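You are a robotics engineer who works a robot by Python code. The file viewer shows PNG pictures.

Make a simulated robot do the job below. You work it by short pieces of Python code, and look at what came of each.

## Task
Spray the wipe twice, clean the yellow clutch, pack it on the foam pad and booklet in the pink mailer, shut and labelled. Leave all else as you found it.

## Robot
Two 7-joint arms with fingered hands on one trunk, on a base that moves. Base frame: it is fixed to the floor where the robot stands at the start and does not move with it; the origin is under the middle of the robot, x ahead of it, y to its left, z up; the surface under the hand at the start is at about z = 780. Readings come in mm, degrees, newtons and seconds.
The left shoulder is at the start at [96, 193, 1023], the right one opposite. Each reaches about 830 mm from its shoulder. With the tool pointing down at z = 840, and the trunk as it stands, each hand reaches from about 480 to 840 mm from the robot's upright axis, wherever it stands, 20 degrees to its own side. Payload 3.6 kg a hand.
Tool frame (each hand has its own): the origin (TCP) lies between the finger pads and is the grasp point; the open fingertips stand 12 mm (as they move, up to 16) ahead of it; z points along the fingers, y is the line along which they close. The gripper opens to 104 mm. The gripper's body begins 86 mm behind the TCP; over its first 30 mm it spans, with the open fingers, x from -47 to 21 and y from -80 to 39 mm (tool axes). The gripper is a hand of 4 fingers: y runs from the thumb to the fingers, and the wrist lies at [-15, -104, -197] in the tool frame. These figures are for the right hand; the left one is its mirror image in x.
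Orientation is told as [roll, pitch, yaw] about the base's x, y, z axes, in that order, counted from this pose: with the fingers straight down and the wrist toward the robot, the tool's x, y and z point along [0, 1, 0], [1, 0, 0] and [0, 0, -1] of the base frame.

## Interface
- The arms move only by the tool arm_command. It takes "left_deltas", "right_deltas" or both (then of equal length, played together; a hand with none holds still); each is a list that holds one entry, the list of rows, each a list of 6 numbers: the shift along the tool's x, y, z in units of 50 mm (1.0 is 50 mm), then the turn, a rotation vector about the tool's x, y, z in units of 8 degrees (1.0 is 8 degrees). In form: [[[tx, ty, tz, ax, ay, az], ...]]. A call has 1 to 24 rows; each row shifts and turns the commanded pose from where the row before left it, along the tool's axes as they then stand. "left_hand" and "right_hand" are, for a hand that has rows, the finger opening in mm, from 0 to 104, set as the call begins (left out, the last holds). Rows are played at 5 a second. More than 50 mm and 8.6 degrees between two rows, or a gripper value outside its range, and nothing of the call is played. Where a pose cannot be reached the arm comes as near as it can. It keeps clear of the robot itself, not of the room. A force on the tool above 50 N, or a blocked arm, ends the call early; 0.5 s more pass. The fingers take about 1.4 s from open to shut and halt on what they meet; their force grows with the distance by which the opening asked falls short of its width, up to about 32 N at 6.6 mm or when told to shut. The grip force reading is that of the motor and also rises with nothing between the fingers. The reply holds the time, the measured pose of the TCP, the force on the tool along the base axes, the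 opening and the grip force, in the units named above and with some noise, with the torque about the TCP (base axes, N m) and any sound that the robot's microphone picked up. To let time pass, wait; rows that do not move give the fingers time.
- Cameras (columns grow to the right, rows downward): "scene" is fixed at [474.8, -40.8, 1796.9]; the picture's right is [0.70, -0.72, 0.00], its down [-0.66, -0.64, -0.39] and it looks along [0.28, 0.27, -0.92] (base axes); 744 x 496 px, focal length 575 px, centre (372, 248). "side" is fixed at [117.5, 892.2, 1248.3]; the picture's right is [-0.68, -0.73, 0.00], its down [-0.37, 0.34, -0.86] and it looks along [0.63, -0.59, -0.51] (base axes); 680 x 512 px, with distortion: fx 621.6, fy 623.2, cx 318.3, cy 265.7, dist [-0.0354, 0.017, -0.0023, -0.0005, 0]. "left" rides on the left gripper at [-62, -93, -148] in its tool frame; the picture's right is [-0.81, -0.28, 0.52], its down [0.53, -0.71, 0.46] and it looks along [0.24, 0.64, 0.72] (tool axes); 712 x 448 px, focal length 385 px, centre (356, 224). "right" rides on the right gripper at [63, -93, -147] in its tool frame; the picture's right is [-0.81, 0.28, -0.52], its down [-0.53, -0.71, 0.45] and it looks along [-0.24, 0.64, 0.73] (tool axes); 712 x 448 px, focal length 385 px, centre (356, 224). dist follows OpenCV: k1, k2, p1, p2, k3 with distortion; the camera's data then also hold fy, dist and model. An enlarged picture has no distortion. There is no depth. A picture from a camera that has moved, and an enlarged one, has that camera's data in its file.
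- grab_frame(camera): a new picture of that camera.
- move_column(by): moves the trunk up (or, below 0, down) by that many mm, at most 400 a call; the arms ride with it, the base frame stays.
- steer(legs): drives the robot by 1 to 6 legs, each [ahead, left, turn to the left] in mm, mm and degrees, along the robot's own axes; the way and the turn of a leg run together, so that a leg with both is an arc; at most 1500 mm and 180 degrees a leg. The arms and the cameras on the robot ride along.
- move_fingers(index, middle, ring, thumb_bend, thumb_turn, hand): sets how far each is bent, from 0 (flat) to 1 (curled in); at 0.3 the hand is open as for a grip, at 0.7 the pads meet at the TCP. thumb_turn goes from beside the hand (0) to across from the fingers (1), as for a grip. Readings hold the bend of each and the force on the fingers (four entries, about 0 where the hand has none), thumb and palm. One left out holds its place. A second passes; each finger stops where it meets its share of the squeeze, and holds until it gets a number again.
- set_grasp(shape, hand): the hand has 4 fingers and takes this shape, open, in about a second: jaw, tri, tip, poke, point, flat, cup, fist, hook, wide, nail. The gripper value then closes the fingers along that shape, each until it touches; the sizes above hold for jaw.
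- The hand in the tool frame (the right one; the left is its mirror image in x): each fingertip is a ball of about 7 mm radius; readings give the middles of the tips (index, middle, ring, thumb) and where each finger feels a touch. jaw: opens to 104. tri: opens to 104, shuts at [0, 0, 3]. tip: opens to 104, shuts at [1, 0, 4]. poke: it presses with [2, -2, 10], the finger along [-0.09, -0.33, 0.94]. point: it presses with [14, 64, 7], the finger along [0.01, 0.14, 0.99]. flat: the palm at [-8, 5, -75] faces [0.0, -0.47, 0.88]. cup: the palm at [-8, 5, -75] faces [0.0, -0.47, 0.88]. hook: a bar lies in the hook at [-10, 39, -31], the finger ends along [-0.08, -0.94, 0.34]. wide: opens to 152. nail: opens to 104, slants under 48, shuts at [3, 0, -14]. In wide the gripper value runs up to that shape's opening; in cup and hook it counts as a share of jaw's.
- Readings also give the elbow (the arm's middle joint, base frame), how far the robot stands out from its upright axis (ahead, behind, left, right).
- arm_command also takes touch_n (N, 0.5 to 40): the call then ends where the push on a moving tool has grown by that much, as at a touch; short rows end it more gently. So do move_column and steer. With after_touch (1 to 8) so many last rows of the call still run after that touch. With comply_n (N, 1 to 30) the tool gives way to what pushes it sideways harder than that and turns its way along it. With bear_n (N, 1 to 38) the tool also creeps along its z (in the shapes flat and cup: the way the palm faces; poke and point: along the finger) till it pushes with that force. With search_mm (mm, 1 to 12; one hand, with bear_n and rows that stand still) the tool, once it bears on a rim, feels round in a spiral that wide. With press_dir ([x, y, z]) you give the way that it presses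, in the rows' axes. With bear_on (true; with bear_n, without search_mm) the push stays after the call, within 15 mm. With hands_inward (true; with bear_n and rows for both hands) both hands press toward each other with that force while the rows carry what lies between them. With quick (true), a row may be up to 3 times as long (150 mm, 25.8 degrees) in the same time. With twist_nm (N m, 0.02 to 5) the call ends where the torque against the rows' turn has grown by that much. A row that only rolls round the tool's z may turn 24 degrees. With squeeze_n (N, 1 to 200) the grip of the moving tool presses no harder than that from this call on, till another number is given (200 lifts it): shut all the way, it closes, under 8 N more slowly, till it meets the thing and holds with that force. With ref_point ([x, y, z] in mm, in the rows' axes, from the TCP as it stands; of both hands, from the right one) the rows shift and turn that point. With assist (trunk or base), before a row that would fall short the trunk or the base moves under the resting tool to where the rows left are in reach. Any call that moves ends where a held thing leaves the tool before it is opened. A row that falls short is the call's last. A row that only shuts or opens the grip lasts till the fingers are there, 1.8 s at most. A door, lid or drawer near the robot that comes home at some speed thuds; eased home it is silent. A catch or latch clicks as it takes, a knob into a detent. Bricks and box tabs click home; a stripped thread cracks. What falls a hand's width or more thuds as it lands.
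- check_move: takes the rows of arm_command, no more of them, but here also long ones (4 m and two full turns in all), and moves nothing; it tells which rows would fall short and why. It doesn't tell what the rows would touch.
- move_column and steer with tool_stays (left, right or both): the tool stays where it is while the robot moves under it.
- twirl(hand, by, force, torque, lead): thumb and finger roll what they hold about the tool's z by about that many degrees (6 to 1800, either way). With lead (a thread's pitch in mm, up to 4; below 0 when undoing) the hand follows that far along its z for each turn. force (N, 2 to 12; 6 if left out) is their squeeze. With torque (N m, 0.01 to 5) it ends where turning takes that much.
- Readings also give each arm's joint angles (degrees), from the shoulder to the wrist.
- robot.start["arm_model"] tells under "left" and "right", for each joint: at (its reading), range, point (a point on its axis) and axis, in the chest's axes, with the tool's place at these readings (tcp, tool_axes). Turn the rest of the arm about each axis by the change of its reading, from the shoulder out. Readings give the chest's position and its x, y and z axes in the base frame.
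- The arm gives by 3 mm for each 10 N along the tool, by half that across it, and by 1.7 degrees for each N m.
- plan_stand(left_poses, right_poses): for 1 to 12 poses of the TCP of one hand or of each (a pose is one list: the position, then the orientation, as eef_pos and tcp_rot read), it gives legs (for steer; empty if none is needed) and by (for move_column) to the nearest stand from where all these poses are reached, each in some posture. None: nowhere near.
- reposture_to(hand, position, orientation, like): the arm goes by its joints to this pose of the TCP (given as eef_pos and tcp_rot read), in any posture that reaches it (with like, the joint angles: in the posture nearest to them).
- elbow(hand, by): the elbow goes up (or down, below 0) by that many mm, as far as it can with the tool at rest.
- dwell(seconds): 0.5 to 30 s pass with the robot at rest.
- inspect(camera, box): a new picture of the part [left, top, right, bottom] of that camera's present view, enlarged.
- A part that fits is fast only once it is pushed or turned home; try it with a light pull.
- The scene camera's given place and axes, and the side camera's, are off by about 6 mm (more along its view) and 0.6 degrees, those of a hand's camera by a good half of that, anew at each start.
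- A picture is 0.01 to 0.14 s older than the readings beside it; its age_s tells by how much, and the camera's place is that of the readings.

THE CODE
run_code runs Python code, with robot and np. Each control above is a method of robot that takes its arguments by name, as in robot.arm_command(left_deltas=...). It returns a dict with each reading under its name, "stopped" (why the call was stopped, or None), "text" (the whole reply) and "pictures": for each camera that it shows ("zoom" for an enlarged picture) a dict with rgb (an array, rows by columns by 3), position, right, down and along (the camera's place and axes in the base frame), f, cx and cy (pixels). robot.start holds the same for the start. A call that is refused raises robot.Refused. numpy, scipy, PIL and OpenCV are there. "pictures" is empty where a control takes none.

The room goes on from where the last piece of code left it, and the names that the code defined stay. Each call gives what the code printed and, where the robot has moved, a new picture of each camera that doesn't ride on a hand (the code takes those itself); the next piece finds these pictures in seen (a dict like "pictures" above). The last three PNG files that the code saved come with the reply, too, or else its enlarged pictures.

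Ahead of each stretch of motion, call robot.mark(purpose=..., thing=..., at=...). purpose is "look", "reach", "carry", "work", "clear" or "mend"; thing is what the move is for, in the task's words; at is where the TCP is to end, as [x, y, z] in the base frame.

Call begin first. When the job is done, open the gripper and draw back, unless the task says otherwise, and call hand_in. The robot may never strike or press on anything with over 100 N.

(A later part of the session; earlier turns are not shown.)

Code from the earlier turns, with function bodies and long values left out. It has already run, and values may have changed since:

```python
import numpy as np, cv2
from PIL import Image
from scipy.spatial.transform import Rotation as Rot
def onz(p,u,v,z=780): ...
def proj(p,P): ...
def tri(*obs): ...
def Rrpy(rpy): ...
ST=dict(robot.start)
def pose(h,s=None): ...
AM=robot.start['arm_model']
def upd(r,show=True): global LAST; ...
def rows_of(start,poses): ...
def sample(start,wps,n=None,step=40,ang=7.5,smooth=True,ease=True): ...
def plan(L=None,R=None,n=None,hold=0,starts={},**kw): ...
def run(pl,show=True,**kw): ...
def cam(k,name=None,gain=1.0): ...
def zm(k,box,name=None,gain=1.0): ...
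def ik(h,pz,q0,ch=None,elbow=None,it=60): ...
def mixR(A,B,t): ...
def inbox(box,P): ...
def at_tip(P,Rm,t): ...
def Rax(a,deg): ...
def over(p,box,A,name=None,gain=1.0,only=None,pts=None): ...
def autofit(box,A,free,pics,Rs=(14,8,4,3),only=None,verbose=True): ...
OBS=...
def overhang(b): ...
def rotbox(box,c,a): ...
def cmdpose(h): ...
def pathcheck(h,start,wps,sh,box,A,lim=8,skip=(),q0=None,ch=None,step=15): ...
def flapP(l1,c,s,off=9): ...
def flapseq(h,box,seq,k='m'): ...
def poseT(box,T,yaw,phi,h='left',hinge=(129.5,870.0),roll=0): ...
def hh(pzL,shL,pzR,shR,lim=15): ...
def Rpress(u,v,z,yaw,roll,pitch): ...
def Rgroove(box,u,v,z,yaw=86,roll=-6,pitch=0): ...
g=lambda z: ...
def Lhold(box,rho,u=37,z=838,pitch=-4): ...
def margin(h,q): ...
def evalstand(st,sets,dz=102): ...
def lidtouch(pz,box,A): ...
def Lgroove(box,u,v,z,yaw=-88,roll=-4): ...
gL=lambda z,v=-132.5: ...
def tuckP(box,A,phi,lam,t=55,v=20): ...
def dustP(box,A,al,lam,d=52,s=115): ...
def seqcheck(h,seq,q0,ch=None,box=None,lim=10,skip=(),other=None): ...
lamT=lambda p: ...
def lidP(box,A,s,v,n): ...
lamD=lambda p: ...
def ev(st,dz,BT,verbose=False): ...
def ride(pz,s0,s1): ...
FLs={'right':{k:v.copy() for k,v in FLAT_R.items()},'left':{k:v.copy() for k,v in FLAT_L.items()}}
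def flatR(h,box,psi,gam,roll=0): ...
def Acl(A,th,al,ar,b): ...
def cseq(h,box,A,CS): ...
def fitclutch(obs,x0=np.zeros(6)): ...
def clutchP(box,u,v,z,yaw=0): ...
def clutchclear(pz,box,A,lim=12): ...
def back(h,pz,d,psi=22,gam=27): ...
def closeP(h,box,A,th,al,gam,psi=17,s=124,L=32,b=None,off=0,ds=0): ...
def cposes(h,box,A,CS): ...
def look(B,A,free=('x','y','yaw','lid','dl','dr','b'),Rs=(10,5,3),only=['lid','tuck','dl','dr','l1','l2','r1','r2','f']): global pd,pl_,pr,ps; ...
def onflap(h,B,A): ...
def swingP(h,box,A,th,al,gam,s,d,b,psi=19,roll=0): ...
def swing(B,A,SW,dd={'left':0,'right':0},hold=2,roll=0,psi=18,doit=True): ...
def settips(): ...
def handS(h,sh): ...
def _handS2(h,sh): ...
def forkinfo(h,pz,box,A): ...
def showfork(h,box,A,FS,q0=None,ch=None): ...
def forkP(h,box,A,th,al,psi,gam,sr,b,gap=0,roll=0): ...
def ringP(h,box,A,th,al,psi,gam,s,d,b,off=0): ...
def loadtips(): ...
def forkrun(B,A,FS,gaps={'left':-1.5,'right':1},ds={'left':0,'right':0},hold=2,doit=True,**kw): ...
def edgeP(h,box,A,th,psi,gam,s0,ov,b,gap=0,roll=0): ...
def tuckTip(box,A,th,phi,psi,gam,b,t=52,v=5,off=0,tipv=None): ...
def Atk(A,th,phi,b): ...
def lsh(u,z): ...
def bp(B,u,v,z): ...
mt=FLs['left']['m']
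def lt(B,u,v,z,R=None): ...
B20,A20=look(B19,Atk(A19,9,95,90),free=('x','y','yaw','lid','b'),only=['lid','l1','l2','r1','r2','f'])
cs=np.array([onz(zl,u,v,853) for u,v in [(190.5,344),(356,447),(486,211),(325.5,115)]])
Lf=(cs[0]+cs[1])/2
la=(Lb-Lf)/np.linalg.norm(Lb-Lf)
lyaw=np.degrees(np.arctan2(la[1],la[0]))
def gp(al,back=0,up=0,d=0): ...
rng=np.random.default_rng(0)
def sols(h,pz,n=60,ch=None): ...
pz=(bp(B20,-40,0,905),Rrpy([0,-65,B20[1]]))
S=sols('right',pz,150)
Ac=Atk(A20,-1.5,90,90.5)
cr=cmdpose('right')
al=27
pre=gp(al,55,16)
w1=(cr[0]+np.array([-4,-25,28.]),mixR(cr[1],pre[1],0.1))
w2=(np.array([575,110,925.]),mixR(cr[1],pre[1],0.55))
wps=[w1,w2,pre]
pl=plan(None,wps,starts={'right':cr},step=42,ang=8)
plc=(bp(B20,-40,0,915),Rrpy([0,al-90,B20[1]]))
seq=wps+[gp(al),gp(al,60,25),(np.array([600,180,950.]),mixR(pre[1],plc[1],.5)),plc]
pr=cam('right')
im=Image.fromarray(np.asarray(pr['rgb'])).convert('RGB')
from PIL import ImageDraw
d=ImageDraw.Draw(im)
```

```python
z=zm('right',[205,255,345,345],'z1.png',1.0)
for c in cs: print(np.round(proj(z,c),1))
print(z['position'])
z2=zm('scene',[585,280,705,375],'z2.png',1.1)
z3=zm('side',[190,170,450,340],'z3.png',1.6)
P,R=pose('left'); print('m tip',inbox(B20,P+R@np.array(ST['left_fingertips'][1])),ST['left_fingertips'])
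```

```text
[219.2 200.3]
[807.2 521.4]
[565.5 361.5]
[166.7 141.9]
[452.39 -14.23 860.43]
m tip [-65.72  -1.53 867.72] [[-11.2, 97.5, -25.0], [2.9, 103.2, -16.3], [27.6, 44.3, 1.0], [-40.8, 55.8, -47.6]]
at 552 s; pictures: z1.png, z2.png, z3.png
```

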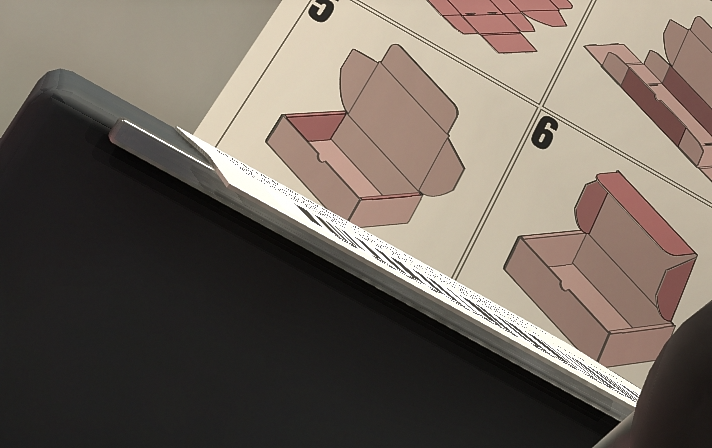

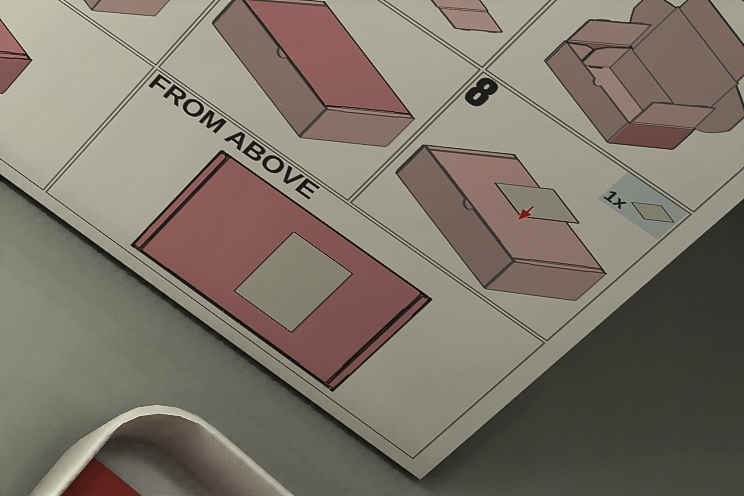

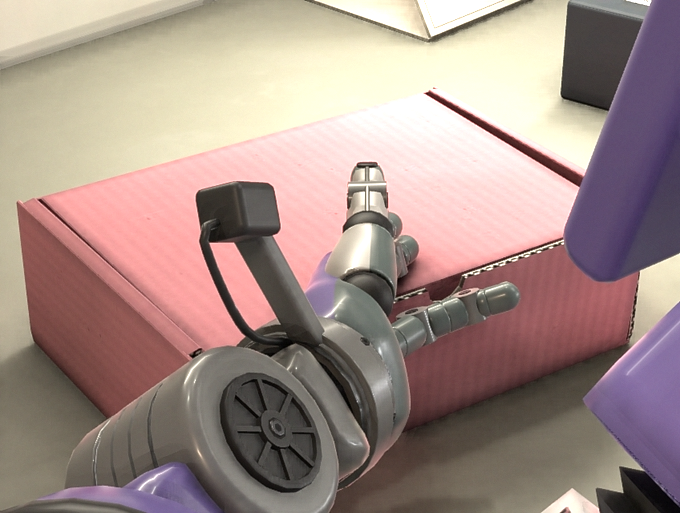

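```python
def palmR(hd,be,roll=0,h='left'):
    hd,be=np.radians(hd),np.radians(be); f=np.array([np.cos(hd)*np.cos(be),np.sin(hd)*np.cos(be),-np.sin(be)]); m=np.array([-np.cos(hd)*np.sin(be),-np.sin(hd)*np.sin(be),-np.cos(be)])
    if roll: m=Rax(f,-roll if h=='left' else roll)@m
    a=np.radians(28.1); y=np.cos(a)*f-np.sin(a)*m; z=np.sin(a)*f+np.cos(a)*m
    return np.stack([np.cross(y,z),y,z],1)
Rl=pose('left')[1]
for ro in (-90,0,90): print(ro,np.degrees(Rot.from_matrix(palmR(-48,18,ro)@Rl.T).magnitude()).round(0))
svr=FLs['left']['r'].copy(); FLs['left']['r']=np.array([28.,96,-25])
XL,NL=handS('left','flat'); FLs['left']['r']=svr
XR,NR=handS('right',0)
plc=(bp(B20,-42,0,909),Rrpy([0,al-90,B20[1]]))
XRw=XR[:,:3]@plc[1].T+plc[0]
lab=np.array([plc[0]+plc[1]@np.array([x,0,z]) for x in np.linspace(-38,38,9) for z in np.linspace(-12,100,15)])
ql=np.array(ST['left_joint angles'],float); res=[]
for hd in (-65,-75,-85,-95):
  for be in (30,40,50):
    for ro in (0,20,40):
        R_=palmR(hd+B20[1],be,ro); pz=at_tip(bp(B20,40,0,874),R_,mt); Xw=XL[:,:3]@R_.T+pz[0]
        dh=(np.linalg.norm(Xw[:,None]-XRw[None],axis=2)-XL[:,3,None]-XR[None,:,3]).min()
        k=NL=='t'; dl=(np.linalg.norm(Xw[k][:,None]-lab[None],axis=2)-XL[k,3,None]).min()
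        q=ql.copy()
        for p_ in sample(pose('left'),[pz],step=15,ang=4,ease=False): q,e,a,pts=ik('left',p_,q,it=10)
        zz={n:round(float((Xw[NL==n][:,2]-XL[NL==n][:,3]).min()-867)) for n in 'imr'}
        print(hd,be,ro,'hand',round(dh),'thumb-label',round(dl),zz,q.round(0),round(e),'rot',round(np.degrees(Rot.from_matrix(R_@Rl.T).magnitude())))
```

```text
-90 164.0
0 106.0
90 16.0
-65 30 0 hand 7 thumb-label -4 {'i': 5, 'm': 0, 'r': 5} [ 92.  32. -57.  85.  80. -71. -28.] 0 rot 119
-65 30 20 hand 4 thumb-label 11 {'i': 12, 'm': 0, 'r': 0} [ 92.  30. -55.  79.  88. -76. -17.] 0 rot 100
-65 30 40 hand 16 thumb-label 28 {'i': 17, 'm': 0, 'r': -5} [ 91.  29. -53.  74.  96. -79.  -5.] 0 rot 81
-65 40 0 hand 1 thumb-label 3 {'i': 7, 'm': 0, 'r': 6} [100.  28. -62.  81.  78. -80. -24.] 0 rot 122
-65 40 20 hand 6 thumb-label 18 {'i': 12, 'm': 0, 'r': 2} [100.  27. -60.  75.  86. -84. -11.] 0 rot 103
-65 40 40 hand 18 thumb-label 34 {'i': 18, 'm': 0, 'r': -2} [ 99.  26. -58.  71.  93. -86.   2.] 0 rot 84
-65 50 0 hand 1 thumb-label 10 {'i': 8, 'm': 0, 'r': 8} [107.  22. -67.  74.  78. -88. -21.] 0 rot 125
-65 50 20 hand 10 thumb-label 24 {'i': 13, 'm': 0, 'r': 4} [106.  21. -65.  69.  84. -91.  -8.] 0 rot 107
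-65 50 40 hand 24 thumb-label 39 {'i': 17, 'm': 0, 'r': 0} [105.  20. -63.  65.  91. -93.   6.] 0 rot 89
-75 30 0 hand 18 thumb-label -2 {'i': 5, 'm': 0, 'r': 5} [ 94.  28. -55.  73.  85. -77. -45.] 0 rot 124
-75 30 20 hand 13 thumb-label 13 {'i': 12, 'm': 0, 'r': 0} [ 95.  25. -54.  66.  92. -83. -33.] 0 rot 106
-75 30 40 hand 21 thumb-label 29 {'i': 17, 'm': 0, 'r': -5} [ 96.  23. -53.  59.  98. -88. -20.] 0 rot 88
-75 40 0 hand 12 thumb-label 4 {'i': 7, 'm': 0, 'r': 6} [101.  25. -61.  71.  82. -83. -40.] 0 rot 128
-75 40 20 hand 11 thumb-label 19 {'i': 12, 'm': 0, 'r': 2} [102.  22. -60.  64.  88. -88. -27.] 0 rot 109
-75 40 40 hand 22 thumb-label 35 {'i': 18, 'm': 0, 'r': -2} [102.  20. -58.  57.  95. -92. -13.] 0 rot 91
-75 50 0 hand 8 thumb-label 12 {'i': 8, 'm': 0, 'r': 8} [108.  20. -66.  66.  80. -90. -36.] 0 rot 132
-75 50 20 hand 12 thumb-label 24 {'i': 13, 'm': 0, 'r': 4} [108.  17. -65.  59.  86. -94. -23.] 0 rot 114
-75 50 40 hand 25 thumb-label 39 {'i': 17, 'm': 0, 'r': 0} [108.  15. -64.  53.  92. -97.  -9.] 0 rot 96
-85 30 0 hand 29 thumb-label 2 {'i': 5, 'm': 0, 'r': 5} [ 98.  22. -54.  58.  88. -83. -62.] 0 rot 130
-85 30 20 hand 24 thumb-label 15 {'i': 12, 'm': 0, 'r': 0} [101.  18. -55.  48.  93. -90. -50.] 0 rot 112
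-85 30 40 hand 28 thumb-label 31 {'i': 17, 'm': 0, 'r': -5} [103.  14. -55.  36.  98. -96. -39.] 0 rot 95
-85 40 0 hand 24 thumb-label 7 {'i': 7, 'm': 0, 'r': 6} [104.  20. -60.  59.  84. -87. -56.] 0 rot 134
-85 40 20 hand 19 thumb-label 21 {'i': 12, 'm': 0, 'r': 2} [106.  16. -60.  49.  89. -93. -43.] 0 rot 116
-85 40 40 hand 26 thumb-label 36 {'i': 18, 'm': 0, 'r': -2} [107.  12. -60.  38.  94. -98. -32.] 0 rot 99
-85 50 0 hand 18 thumb-label 14 {'i': 8, 'm': 0, 'r': 8} [109.  16. -66.  57.  81. -91. -52.] 0 rot 139
-85 50 20 hand 16 thumb-label 25 {'i': 13, 'm': 0, 'r': 4} [111.  12. -66.  47.  86. -97. -39.] 0 rot 121
-85 50 40 hand 26 thumb-label 39 {'i': 17, 'm': 0, 'r': 0} [ 112.    8.  -65.   35.   91. -101.  -27.] 0 rot 103
-95 30 0 hand 41 thumb-label 11 {'i': 5, 'm': 0, 'r': 5} [104.  13. -55.  37.  90. -89. -81.] 0 rot 136
-95 30 20 hand 35 thumb-label 19 {'i': 12, 'm': 0, 'r': 0} [110.   5. -58.  16.  93. -97. -73.] 5 rot 119
-95 30 40 hand 37 thumb-label 34 {'i': 17, 'm': 0, 'r': -5} [ 110.    6.  -58.   16.   97. -104.  -55.] 22 rot 102
-95 40 0 hand 35 thumb-label 13 {'i': 7, 'm': 0, 'r': 6} [108.  13. -61.  42.  86. -90. -73.] 0 rot 141
-95 40 20 hand 29 thumb-label 23 {'i': 12, 'm': 0, 'r': 2} [113.   4. -63.  21.  89. -97. -66.] 0 rot 123
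-95 40 40 hand 32 thumb-label 38 {'i': 18, 'm': 0, 'r': -2} [ 115.   -1.  -64.    8.   92. -104.  -55.] 15 rot 106
-95 50 0 hand 29 thumb-label 16 {'i': 8, 'm': 0, 'r': 8} [112.  10. -67.  44.  82. -92. -68.] 0 rot 146
-95 50 20 hand 23 thumb-label 27 {'i': 13, 'm': 0, 'r': 4} [115.   3. -68.  26.  85. -99. -59.] 0 rot 128
-95 50 40 hand 28 thumb-label 40 {'i': 17, 'm': 0, 'r': 0} [ 116.   -1.  -68.   16.   89. -105.  -46.] 11 rot 111
at 552 s; pictures: none, as the robot has not moved
```

```python
Lf[2]=854.5
cl=cmdpose('left'); cr=cmdpose('right')
RLp=palmR(-80+B20[1],38,28)
Lw=[(cl[0]+np.array([0,2,24.]),cl[1]),at_tip(bp(B20,-50,35,922),mixR(cl[1],RLp,.2),mt),at_tip(bp(B20,-25,80,945),mixR(cl[1],RLp,.45),mt)]
pathcheck('left',Lw[0],Lw[1:],'K',B20,Ac,lim=12)
g=gp(al); g1=gp(al,28,6)
pathcheck('right',cr,[g1,g],60,B20,Ac,lim=12)
pl=plan(Lw,[g1,g],n=8,starts={'left':cl,'right':cr})
t=robot.check_move(**pl)['text']; assert t.startswith('every'),t
print(np.abs(np.array(pl['left_deltas'][0])).max(0))
robot.mark(purpose='reach',thing='label',at=[float(x) for x in g[0]])
run(pl,right_hand=24)
print(ST['right_fingertips'])
z=zm('scene',[180,140,380,340],'z1.png',1.4)
z3=zm('side',[190,170,450,340],'z3.png',1.6)
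pr=cam('right','z2.png',1.4)
```

```text
left end q [ 74.67  47.98 -35.17  94.69 116.37 -75.08  19.94]
right end q [  49.3    33.43   15.99   57.91  130.72  -47.23 -102.89]
[0.43 0.21 0.43 0.41 0.75 0.37]
t 554.6 stopped None base [91.0, 470.3, -5.1] chest [149.3, 463.8, 1136.4]
  left [563.1, 532.0, 963.0] [-63.8, 9.8, -42.6] F [0.0, 0.0, 0.5] w 39.0 g 0.1 ff [0.1, 0.0, 0.1, 0.0, 0.0, 0.0] q [74.4, 47.5, -34.9, 94.7, 116.1, -75.5, 20.2] el [374.3, 855.1, 980.5]
  right [684.4, -29.3, 855.1] [0.4, -63.0, 11.3] F [0.3, -0.5, -0.3] w 22.0 g 0.0 ff [0.0, 0.0, 0.0, 0.0, 0.0, 0.0] q [49.2, 33.1, 17.0, 57.7, 129.8, -48.1, -102.5] el [242.1, 86.3, 891.9]
  extra {"left joints allow a turn about the tool's z of": [90.0, -140.0], "right joints allow a turn about the tool's z of": [70.0, -50.0], 'stops so far': 1}
[[5.2, 17.7, 3.9], [-10.9, 18.8, 3.8], [-26.0, 20.0, -0.2], [0.0, -18.4, 2.8]]
at 555 s; pictures: scene, side, z1.png, z3.png, z2.png
```

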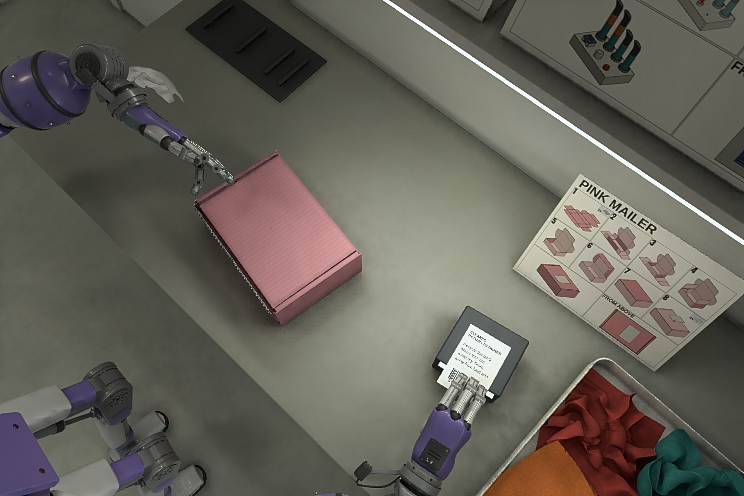

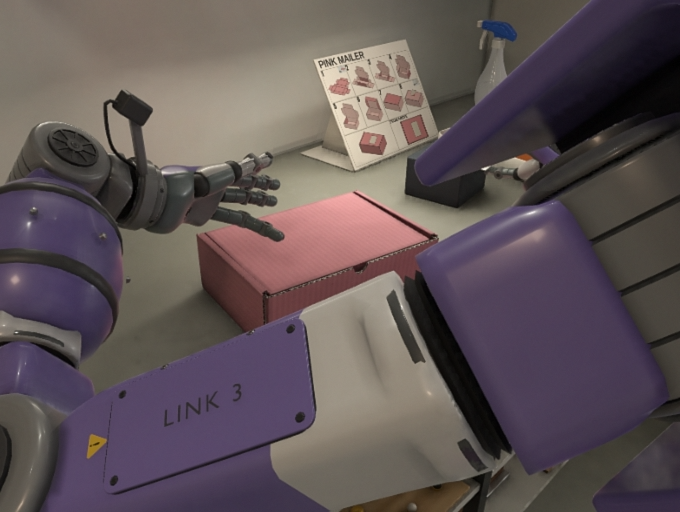

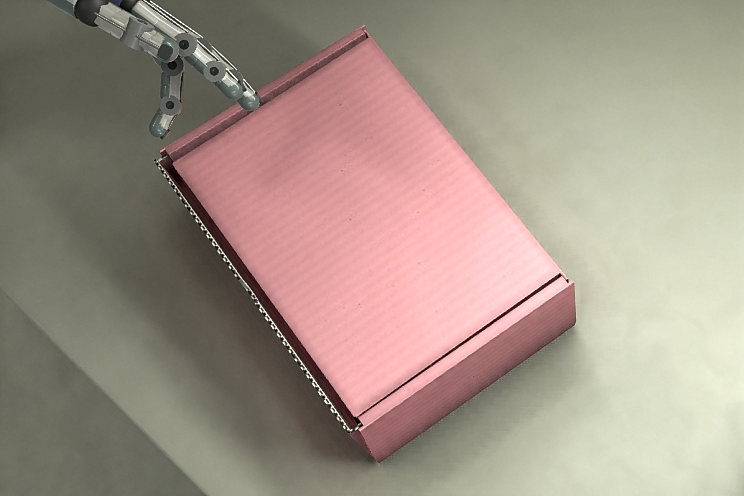

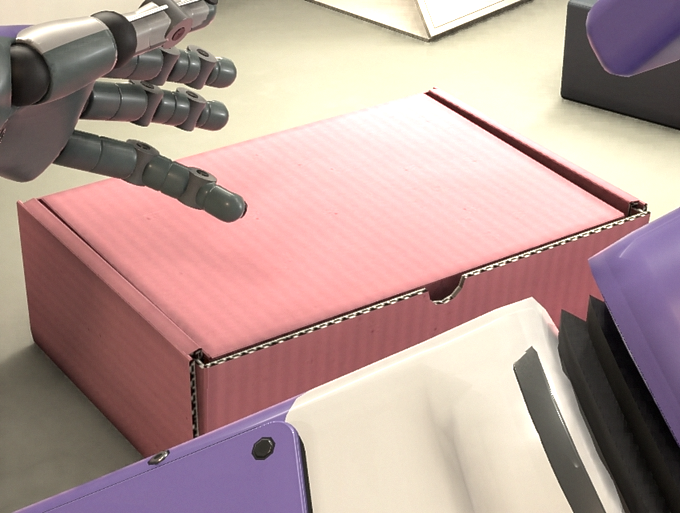

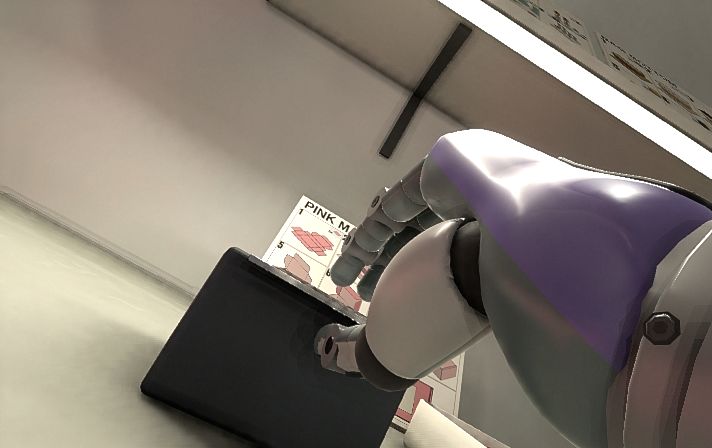

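```python
z=zm('right',[235,230,415,380],'z1.png',1.8)
P,R=pose('right')
for t in ST['right_fingertips']:
    w=P+R@np.array(t); print(w.round(1),'along',round((w-Lf)@la,1),np.round(proj(z,w)))
z2=zm('scene',[420,320,545,440],'z2.png',1.0)
```

```text
[694.6 -21.9 869.1] along 24.8 [420. 132.]
[698.3 -37.6 870.1] along 25.2 [499. 174.]
[698.4 -53.  872.9] along 22.2 [583. 203.]
[678.7 -30.4 837.4] along 7.4 [383. 342.]
at 555 s; pictures: z1.png, z2.png
```

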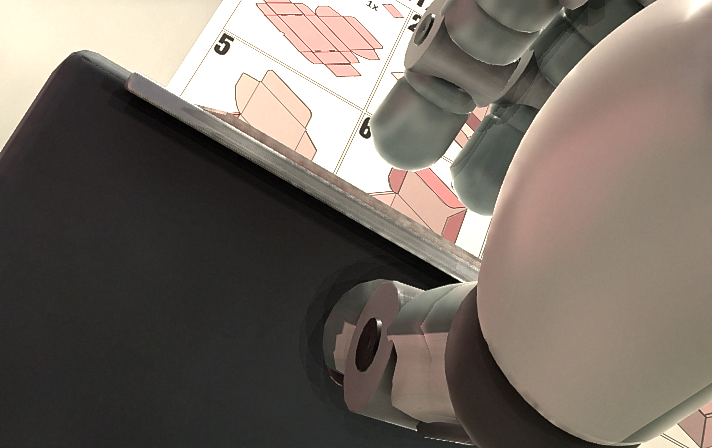

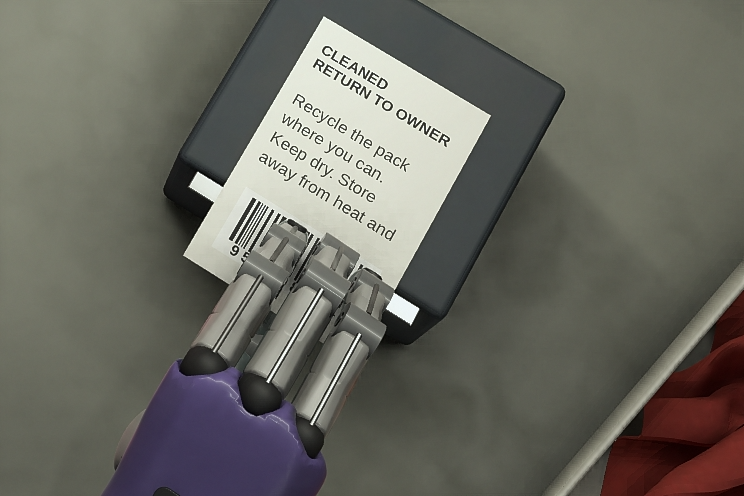

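```python
upd(robot.arm_command(right_deltas=[[[0.]*6]*5],right_hand=0,squeeze_n=10))
print(ST['right_fingertips'],ST.get('right_touch'))
z=zm('right',[235,230,415,380],'z1.png',1.8)
z2=zm('scene',[420,320,545,440],'z2.png',1.0)
```

```text
t 556.7 stopped None base [91.0, 470.3, -5.1] chest [149.0, 464.1, 1136.5]
  left [562.8, 532.1, 963.4] [-63.8, 9.7, -42.3] F [0.9, 0.6, 0.4] w 39.0 g 0.0 ff [0.0, 0.1, 0.1, 0.1, 0.1, 0.0] q [74.2, 47.6, -34.8, 95.0, 116.0, -75.1, 20.4] el [371.7, 861.1, 978.6]
  right [685.2, -29.1, 858.6] [-0.4, -63.3, 12.1] F [1.0, 1.3, 4.2] w 0.2 g 10.0 ff [3.9, 5.8, 3.1, 0.1, 7.6, 0.1] q [49.2, 33.1, 17.2, 57.9, 129.9, -48.2, -102.8] el [242.1, 86.3, 891.9]
  extra {'left_mean force': [0.1, -0.04, -0.1], 'right_mean force': [0.1, 0.3, 2.21], 'right_touch': [[5.0, 1.2, 5.0], [-11.0, 2.8, 8.1], [-27.3, -0.9, 2.9], [-0.1, -2.7, -3.6]], "right joints allow a turn about the tool's z of": [70.0, -50.0], 'stops so far': 1}
[[4.0, 6.0, 2.7], [-10.7, 6.4, 3.8], [-27.2, 4.9, 1.4], [0.0, -7.2, 1.8]] [[5.0, 1.2, 5.0], [-11.0, 2.8, 8.1], [-27.3, -0.9, 2.9], [-0.1, -2.7, -3.6]]
at 557 s; pictures: scene, side, z1.png, z2.png
```

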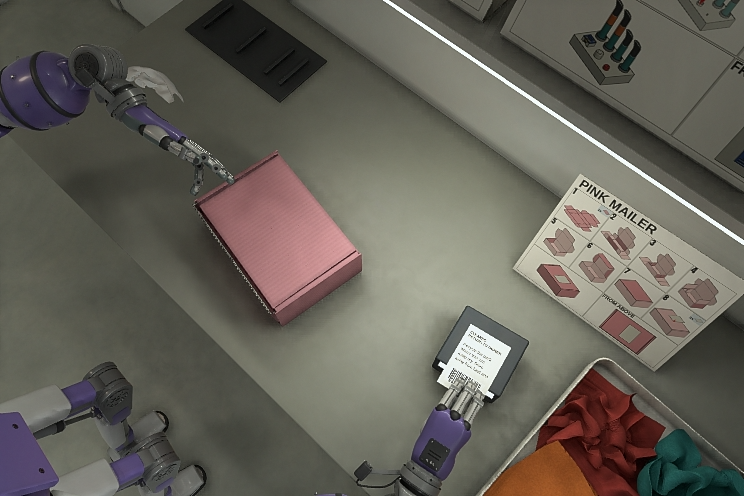

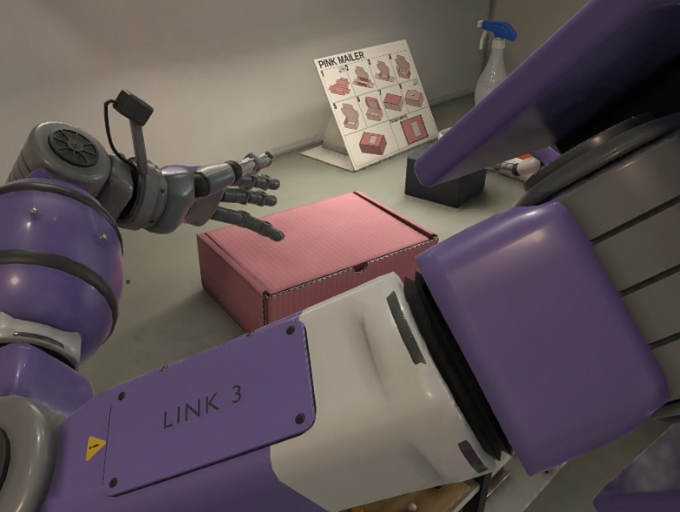

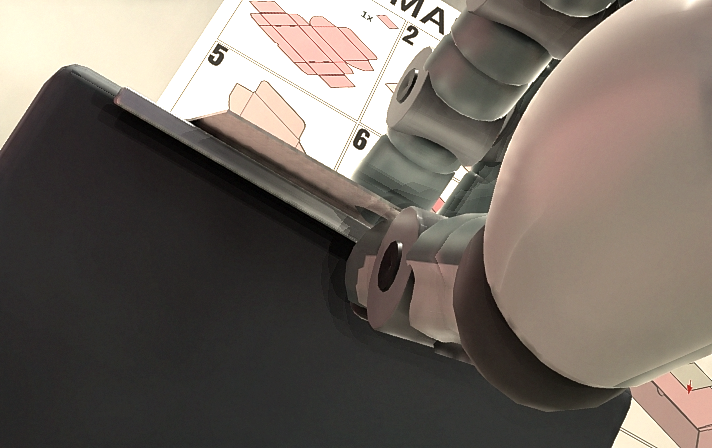

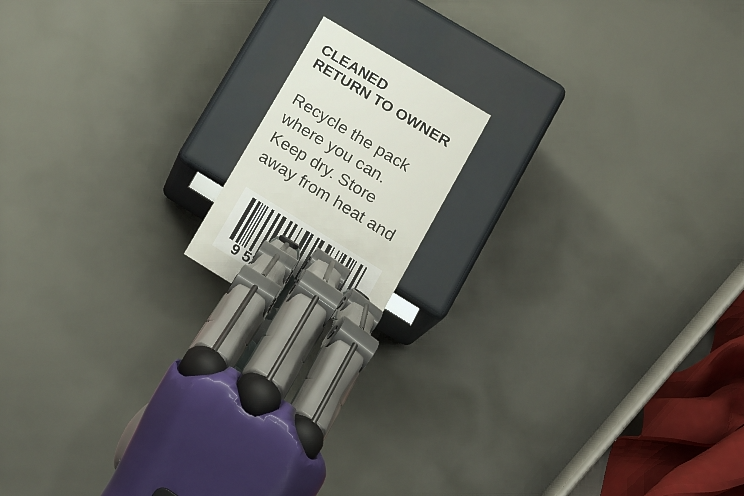

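```python
cr=pose('right'); cr=(cr[0],Rrpy([0,al-90,lyaw]))
robot.mark(purpose='work',thing='label (pull it off the dispenser)',at=[float(x) for x in cr[0]-la*24+[0,0,18]])
pl=plan(None,[(cr[0]-la*24+np.array([0,0,18.]),cr[1])],n=4)
run(pl,touch_n=12)
print(ST['right_fingertips'],ST.get('right_touch'))
z=zm('right',[180,200,420,400],'z1.png',1.8)
z2=zm('scene',[410,310,545,440],'z2.png',1.0)
```

```text
t 557.9 stopped stopped in row 2 (right hand): the force on the tool changed by as much as was asked; the commanded pose now lies on the row's line, as far along as the tool got base [90.9, 470.4, -5.1] chest [148.9, 463.9, 1136.5]
  left [562.8, 531.8, 963.5] [-63.8, 9.7, -42.3] F [-0.7, 0.2, 0.2] w 39.0 g 0.2 ff [0.0, 0.0, 0.1, 0.0, 0.0, 0.0] q [74.2, 47.6, -34.8, 95.0, 116.0, -75.1, 20.4] el [371.7, 861.1, 978.6]
  right [678.8, -29.0, 861.3] [-0.4, -63.2, 12.0] F [0.1, -0.2, 1.8] w 0.0 g 10.0 ff [5.2, 3.4, 2.3, 0.1, 8.7, 0.0] q [48.0, 33.3, 17.7, 59.8, 129.5, -47.6, -101.6] el [236.1, 85.7, 891.0]
  extra {'right_touch': [[6.3, 1.5, 4.3], [-10.3, 0.1, 5.9], [-27.1, -2.5, 0.9], [0.2, -1.9, 0.4]], "right joints allow a turn about the tool's z of": [70.0, -60.0], 'stops so far': 1, 'stopped in row 2 (right hand)': "the force on the tool changed by as much as was asked; the commanded pose now lies on the row's line, as far along as the tool got"}
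[[4.0, 6.0, 2.7], [-10.9, 5.4, 4.1], [-26.7, 2.4, 0.0], [-1.3, -6.4, 1.8]] [[6.3, 1.5, 4.3], [-10.3, 0.1, 5.9], [-27.1, -2.5, 0.9], [0.2, -1.9, 0.4]]
at 558 s; pictures: scene, side, z1.png, z2.png
```

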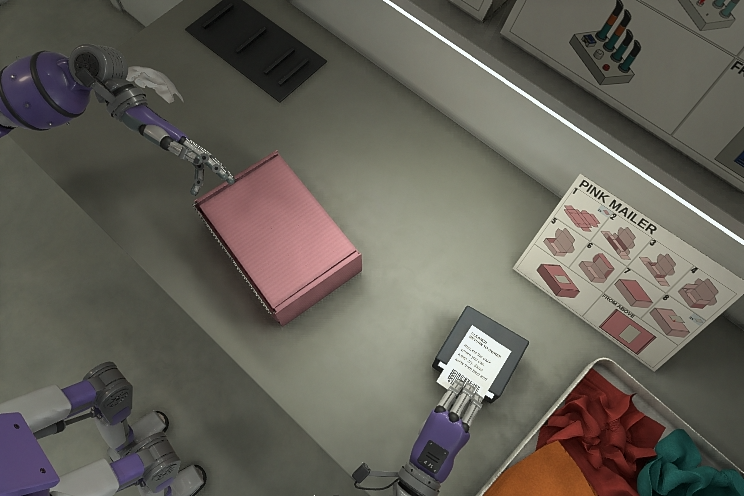

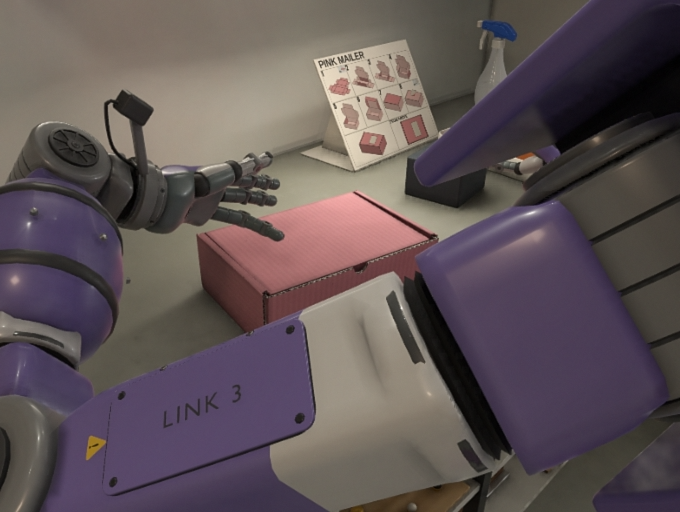

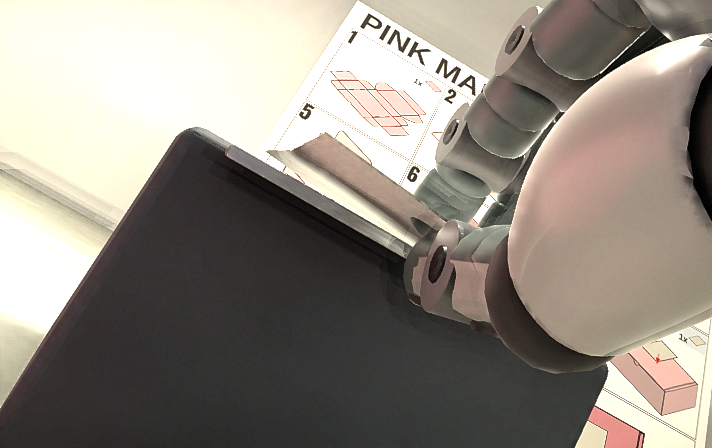

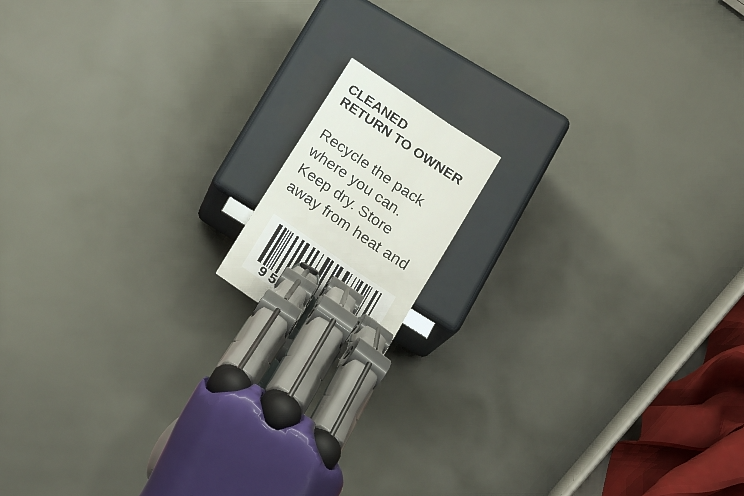

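```python
print('label',[onz(z2,u,v,zz).round(1) for u,v,zz in [(216.5,272,867),(352,58,855),(501,157,855)]])
print('before',cs.round(1))
print('disp',[onz(z2,u,v,850).round(1) for u,v in [(457,334),(570,122),(212,188)]])
print(ST['text'][:1500])
```

```text
label [array([661.,   6., 867.]), array([774.9,  25.7, 855. ]), array([786.1, -49.1, 855. ])]
before [[663.4   6.2 853. ]
 [679.1 -68.8 853. ]
 [790.6 -45.9 853. ]
 [775.5  29.  853. ]]
disp [array([715.7, -83.3, 850. ]), array([820.9, -61.1, 850. ]), array([690.1,  32.1, 850. ])]
time: 0.0
left_eef_pos: [337.2, 450.9, 944.1]
left_tcp_rot: [0.0, 0.0, -0.1]
left_wrist_force: [-0.1, -0.2, 0.0]
left_moment: [-0.01, -0.01, 0.04]
left_gripper_width: 103.6
left_grasp_force: 0.1
left_shape: jaw
left_bend: [0.3, 0.3, 0.3, 0.3, 0.97]
left_finger forces: [0.0, 0.0, 0.0, 0.1, 0.0, 0.0]
left_fingertips: [[-6.0, 57.9, 4.0], [10.8, 58.9, 3.8], [28.1, 60.0, 0.4], [0.1, -59.3, 2.4]]
left_joint angles: [-5.1, 64.5, 85.5, 125.4, 89.3, -97.3, 10.1]
left_elbow: [27.2, 488.1, 941.7]
right_eef_pos: [441.5, 65.0, 943.3]
right_tcp_rot: [0.0, -0.2, 0.0]
right_wrist_force: [-0.3, 0.0, 0.8]
right_moment: [0.0, 0.0, 0.0]
right_gripper_width: 103.8
right_grasp_force: 0.1
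right_shape: jaw
right_bend: [0.3, 0.3, 0.3, 0.3, 0.97]
right_finger forces: [0.0, 0.0, 0.0, 0.0, 0.0, 0.0]
right_fingertips: [[5.5, 57.7, 2.6], [-10.6, 59.0, 3.5], [-28.1, 58.8, -0.1], [-0.1, -59.0, 2.1]]
right_joint angles: [131.2, 9.4, -70.6, 117.2, -114.9, 114.7, -83.4]
right_elbow: [403.8, -217.0, 1055.7]
trunk travel left (down, up): [-250.0, 286.0]
robot x, y, heading: [0.6, -0.9, -0.1]
stands out: [518.0, 292.0, 557.0, 286.0]
chest position: [79.9, -0.2, 1034.1]
chest axes: [[0.8012, 0.0, -0.5984], [0.0, 1.0, 0.0], [0.5984, 0.0, 0.8012]]
at 558 s; pictures: none, as the robot has not moved
```

```python
cr=pose('right'); cl=cmdpose('left')
Rpl=Rrpy([0,al-90,B20[1]+2.5])
Rw=[(cr[0]+np.array([-5,-1,40.]),cr[1]),(np.array([655,15,958.]),mixR(cr[1],Rpl,.15)),(np.array([630,230,982.]),mixR(cr[1],Rpl,.65)),(bp(B20,-42,0,962),Rpl)]
Lw=[at_tip(bp(B20,5,105,945),mixR(cl[1],RLp,.5),mt),at_tip(bp(B20,38,100,925),RLp,mt)]
FLs['left']['r']=np.array([28.,96,-25])
pathcheck('left',cl,Lw,'flat',B20,Ac,lim=15)
pl=plan(Lw,Rw,n=18,starts={'left':cl,'right':cr})
t=robot.check_move(**pl)['text']; print(t); print(np.abs(np.array(pl['right_deltas'][0])).max(0),np.abs(np.array(pl['left_deltas'][0])).max(0))
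assert t.startswith('every')
robot.mark(purpose='carry',thing='label',at=[float(x) for x in Rw[-1][0]])
run(pl,left_hand=104)
print(ST['right_fingertips'],ST['left_fingertips'])
z=zm('scene',[180,140,380,340],'z1.png',1.1)
z3=zm('side',[190,110,450,340],'z3.png',1.4)
pl_=cam('left'); pr=cam('right'); Image.fromarray(np.vstack([pl_['rgb'],pr['rgb']])).save('c.png')
```

```text
left end q [ 106.47   26.42  -51.76   50.47   91.49 -102.82  -38.18]
every row is in reach
left fingertips at the last pose, as now bent (base frame): [[704.0, 491.0, 938.0], [722.0, 489.0, 923.0], [714.0, 555.0, 912.0], [678.0, 519.0, 978.0]]
right fingertips at the last pose, as now bent (base frame): [[635.0, 408.0, 965.0], [634.0, 392.0, 963.0], [627.0, 377.0, 962.0], [628.0, 404.0, 954.0]]
[0.6  0.49 0.35 0.   0.16 0.08] [0.15 0.05 0.16 0.19 0.34 0.17]
t 562.1 stopped None base [91.0, 470.3, -5.1] chest [149.3, 463.8, 1136.4]
  left [679.4, 589.7, 933.0] [-22.4, 12.3, -76.2] F [-0.2, -0.7, 0.2] w 0.2 g 0.2 ff [0.0, 0.0, 0.0, 0.0, 0.0, 0.0] q [106.0, 26.4, -51.0, 50.9, 91.1, -103.0, -37.9] el [476.8, 746.5, 1071.4]
  right [630.5, 404.8, 960.3] [0.1, -62.8, -6.5] F [0.3, 0.3, 0.1] w 0.0 g 9.9 ff [4.4, 2.3, 0.0, 0.1, 6.9, 0.1] q [50.9, 17.4, -53.5, 122.7, 121.3, 65.4, -116.1] el [264.0, 192.2, 847.3]
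  extra {'right_touch': [[5.6, 0.8, 3.2], [-11.5, -0.3, 4.3], None, [-0.1, 0.3, 3.0]], "left joints allow a turn about the tool's z of": [20.0, -160.0], "right joints allow a turn about the tool's z of": [70.0, -50.0], 'stops so far': 1}
[[5.2, 4.5, 4.2], [-10.9, 5.4, 4.1], [-28.4, 0.9, -0.7], [-1.3, -6.4, 1.8]] [[-11.2, 97.5, -25.0], [9.9, 105.5, -18.9], [32.9, 98.1, -24.0], [-40.2, 56.1, -47.7]]
at 562 s; pictures: scene, side, z1.png, z3.png, c.png
```

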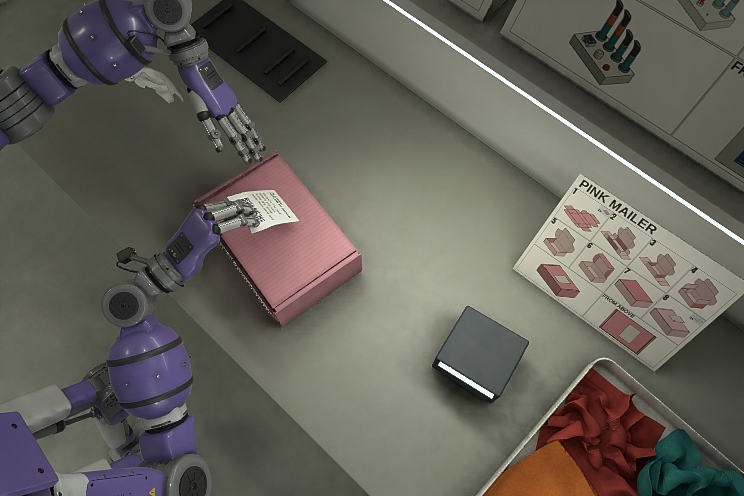

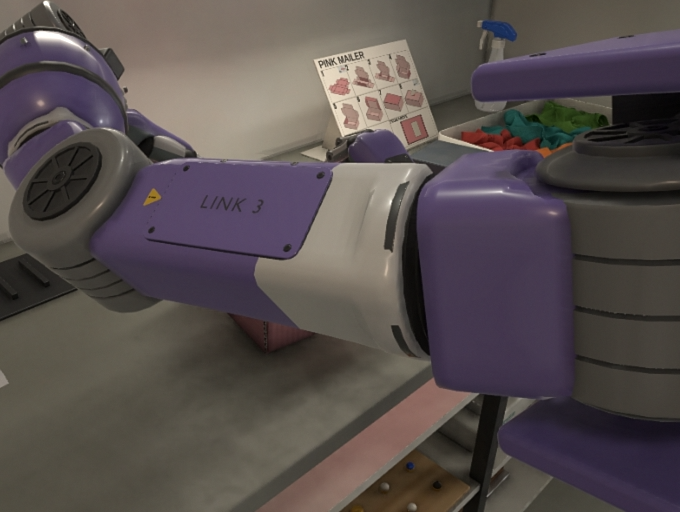

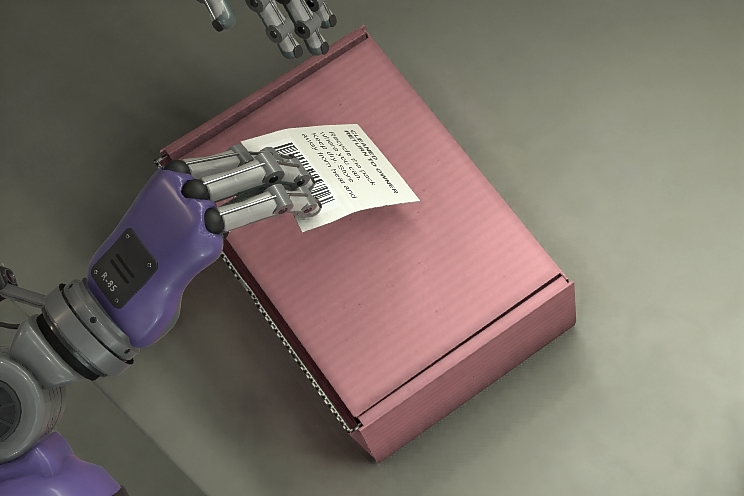

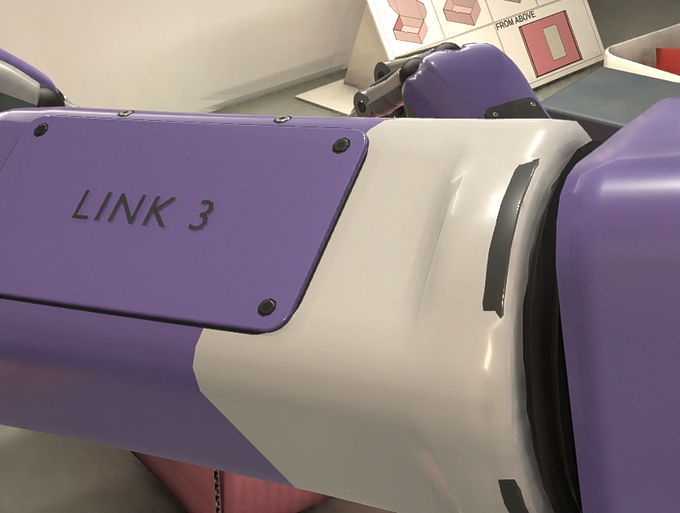

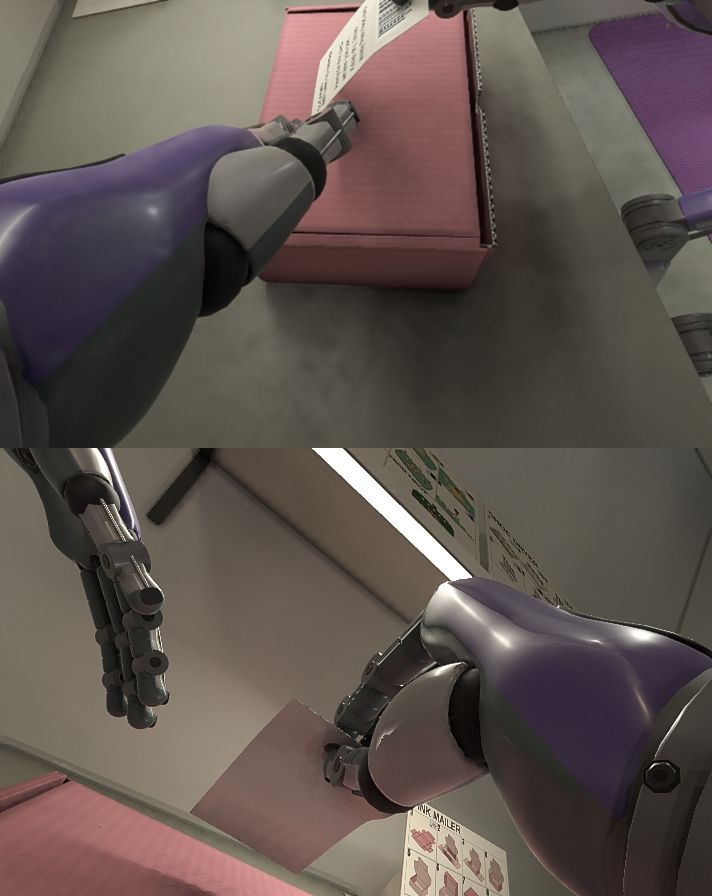

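```python
zs=zm('scene',[205,165,325,250],'z1.png',1.0)
zr=zm('right',[150,230,450,440],'z2.png',1.7)
zl_=zm('left',[250,0,500,160],'z3.png',1.3)
zb=z
print(zs['rgb'].shape,zr['rgb'].shape,zl_['rgb'].shape)
```

```text
(496, 744, 3) (448, 712, 3) (448, 712, 3)
at 562 s; pictures: z1.png, z2.png, z3.png
```

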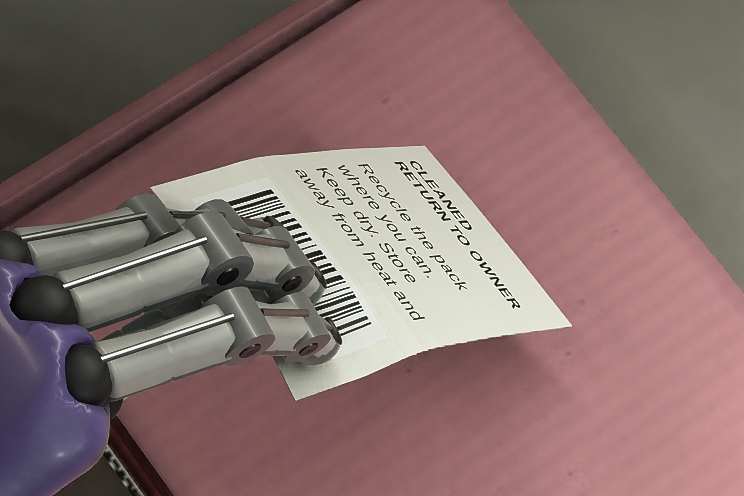

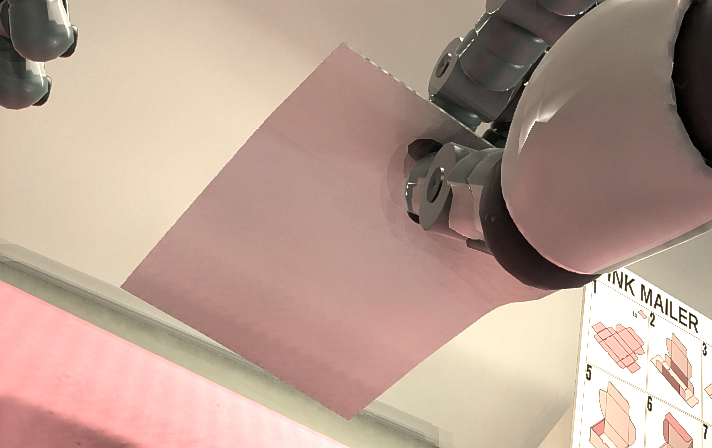

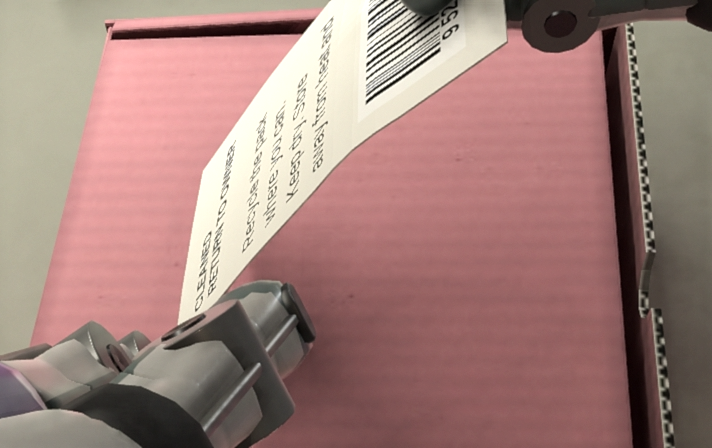

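```python
FLc=tri((zs,425,145.5),(zr,121,287)); FRc=tri((zs,572,326),(zr,350,420),(zl_,203,171)); NLc=tri((zs,150,187),(zr,344,43),(zl_,507,42))
HL=tri((zs,262,155),(zr,261,125),(zl_,354,149)); HR=tri((zs,415,353),(zr,497,307))
lidc=np.array([onz(zb,u,v,zz) for u,v,zz in [(363,39,866),(557,274,866),(358,418,861),(173,164,861)]])
print('lid',lidc.round(1),[inbox(B20,c).round(1) for c in lidc])
for n,c in (('FL',FLc),('FR',FRc),('NL',NLc),('HL',HL),('HR',HR)): print(n,inbox(B20,c[0]).round(1),c[1])
print('NR',inbox(B20,onz(zs,296,400,NLc[0][2]-3)).round(1),'TCP',inbox(B20,pose('right')[0]))
B21,A21=autofit(B20,Ac,['x','y','yaw'],[cam('scene'),cam('left')],Rs=(5,3),only=['l1','r1','b','f'])
print(B21)
Image.fromarray(over(zb,B20,Ac,None,1.1,only=['lid','f','l1','r1','b'])).save('a.png')
```

```text
lid [[765.9 504.  866. ]
 [730.9 260.7 866. ]
 [562.  284.7 861. ]
 [597.8 527.7 861. ]] [array([ 79.8, 121.8, 866. ]), array([  84.7, -124. ,  866. ]), array([ -85.8, -127.7,  861. ]), array([-89.9, 117.9, 861. ])]
FL [ 32.3  48.7 891.6] [0.6, 0.6]
FR [ 36.5 -26.5 885.7] [1.3, 0.6, 0.9]
NL [-48.3  40.1 967.9] [1.3, 0.8, 1.6]
HL [-16.4  42.9 946.5] [0.3, 0.3, 0.1]
HR [-13.4 -30.6 935.7] [0.9, 0.9]
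NR [-51.2 -38.7 964.9] TCP [-37.73   1.91 960.3 ]
{'x': 667.9, 'y': 396.1, 'yaw': -8.7} n 101 med 0.58 {'b': 29, 'l1': 23, 'f': 27, 'r1': 22}
(array([667.91, 396.08]), np.float64(-8.656980591568393))
at 562 s; pictures: a.png
```

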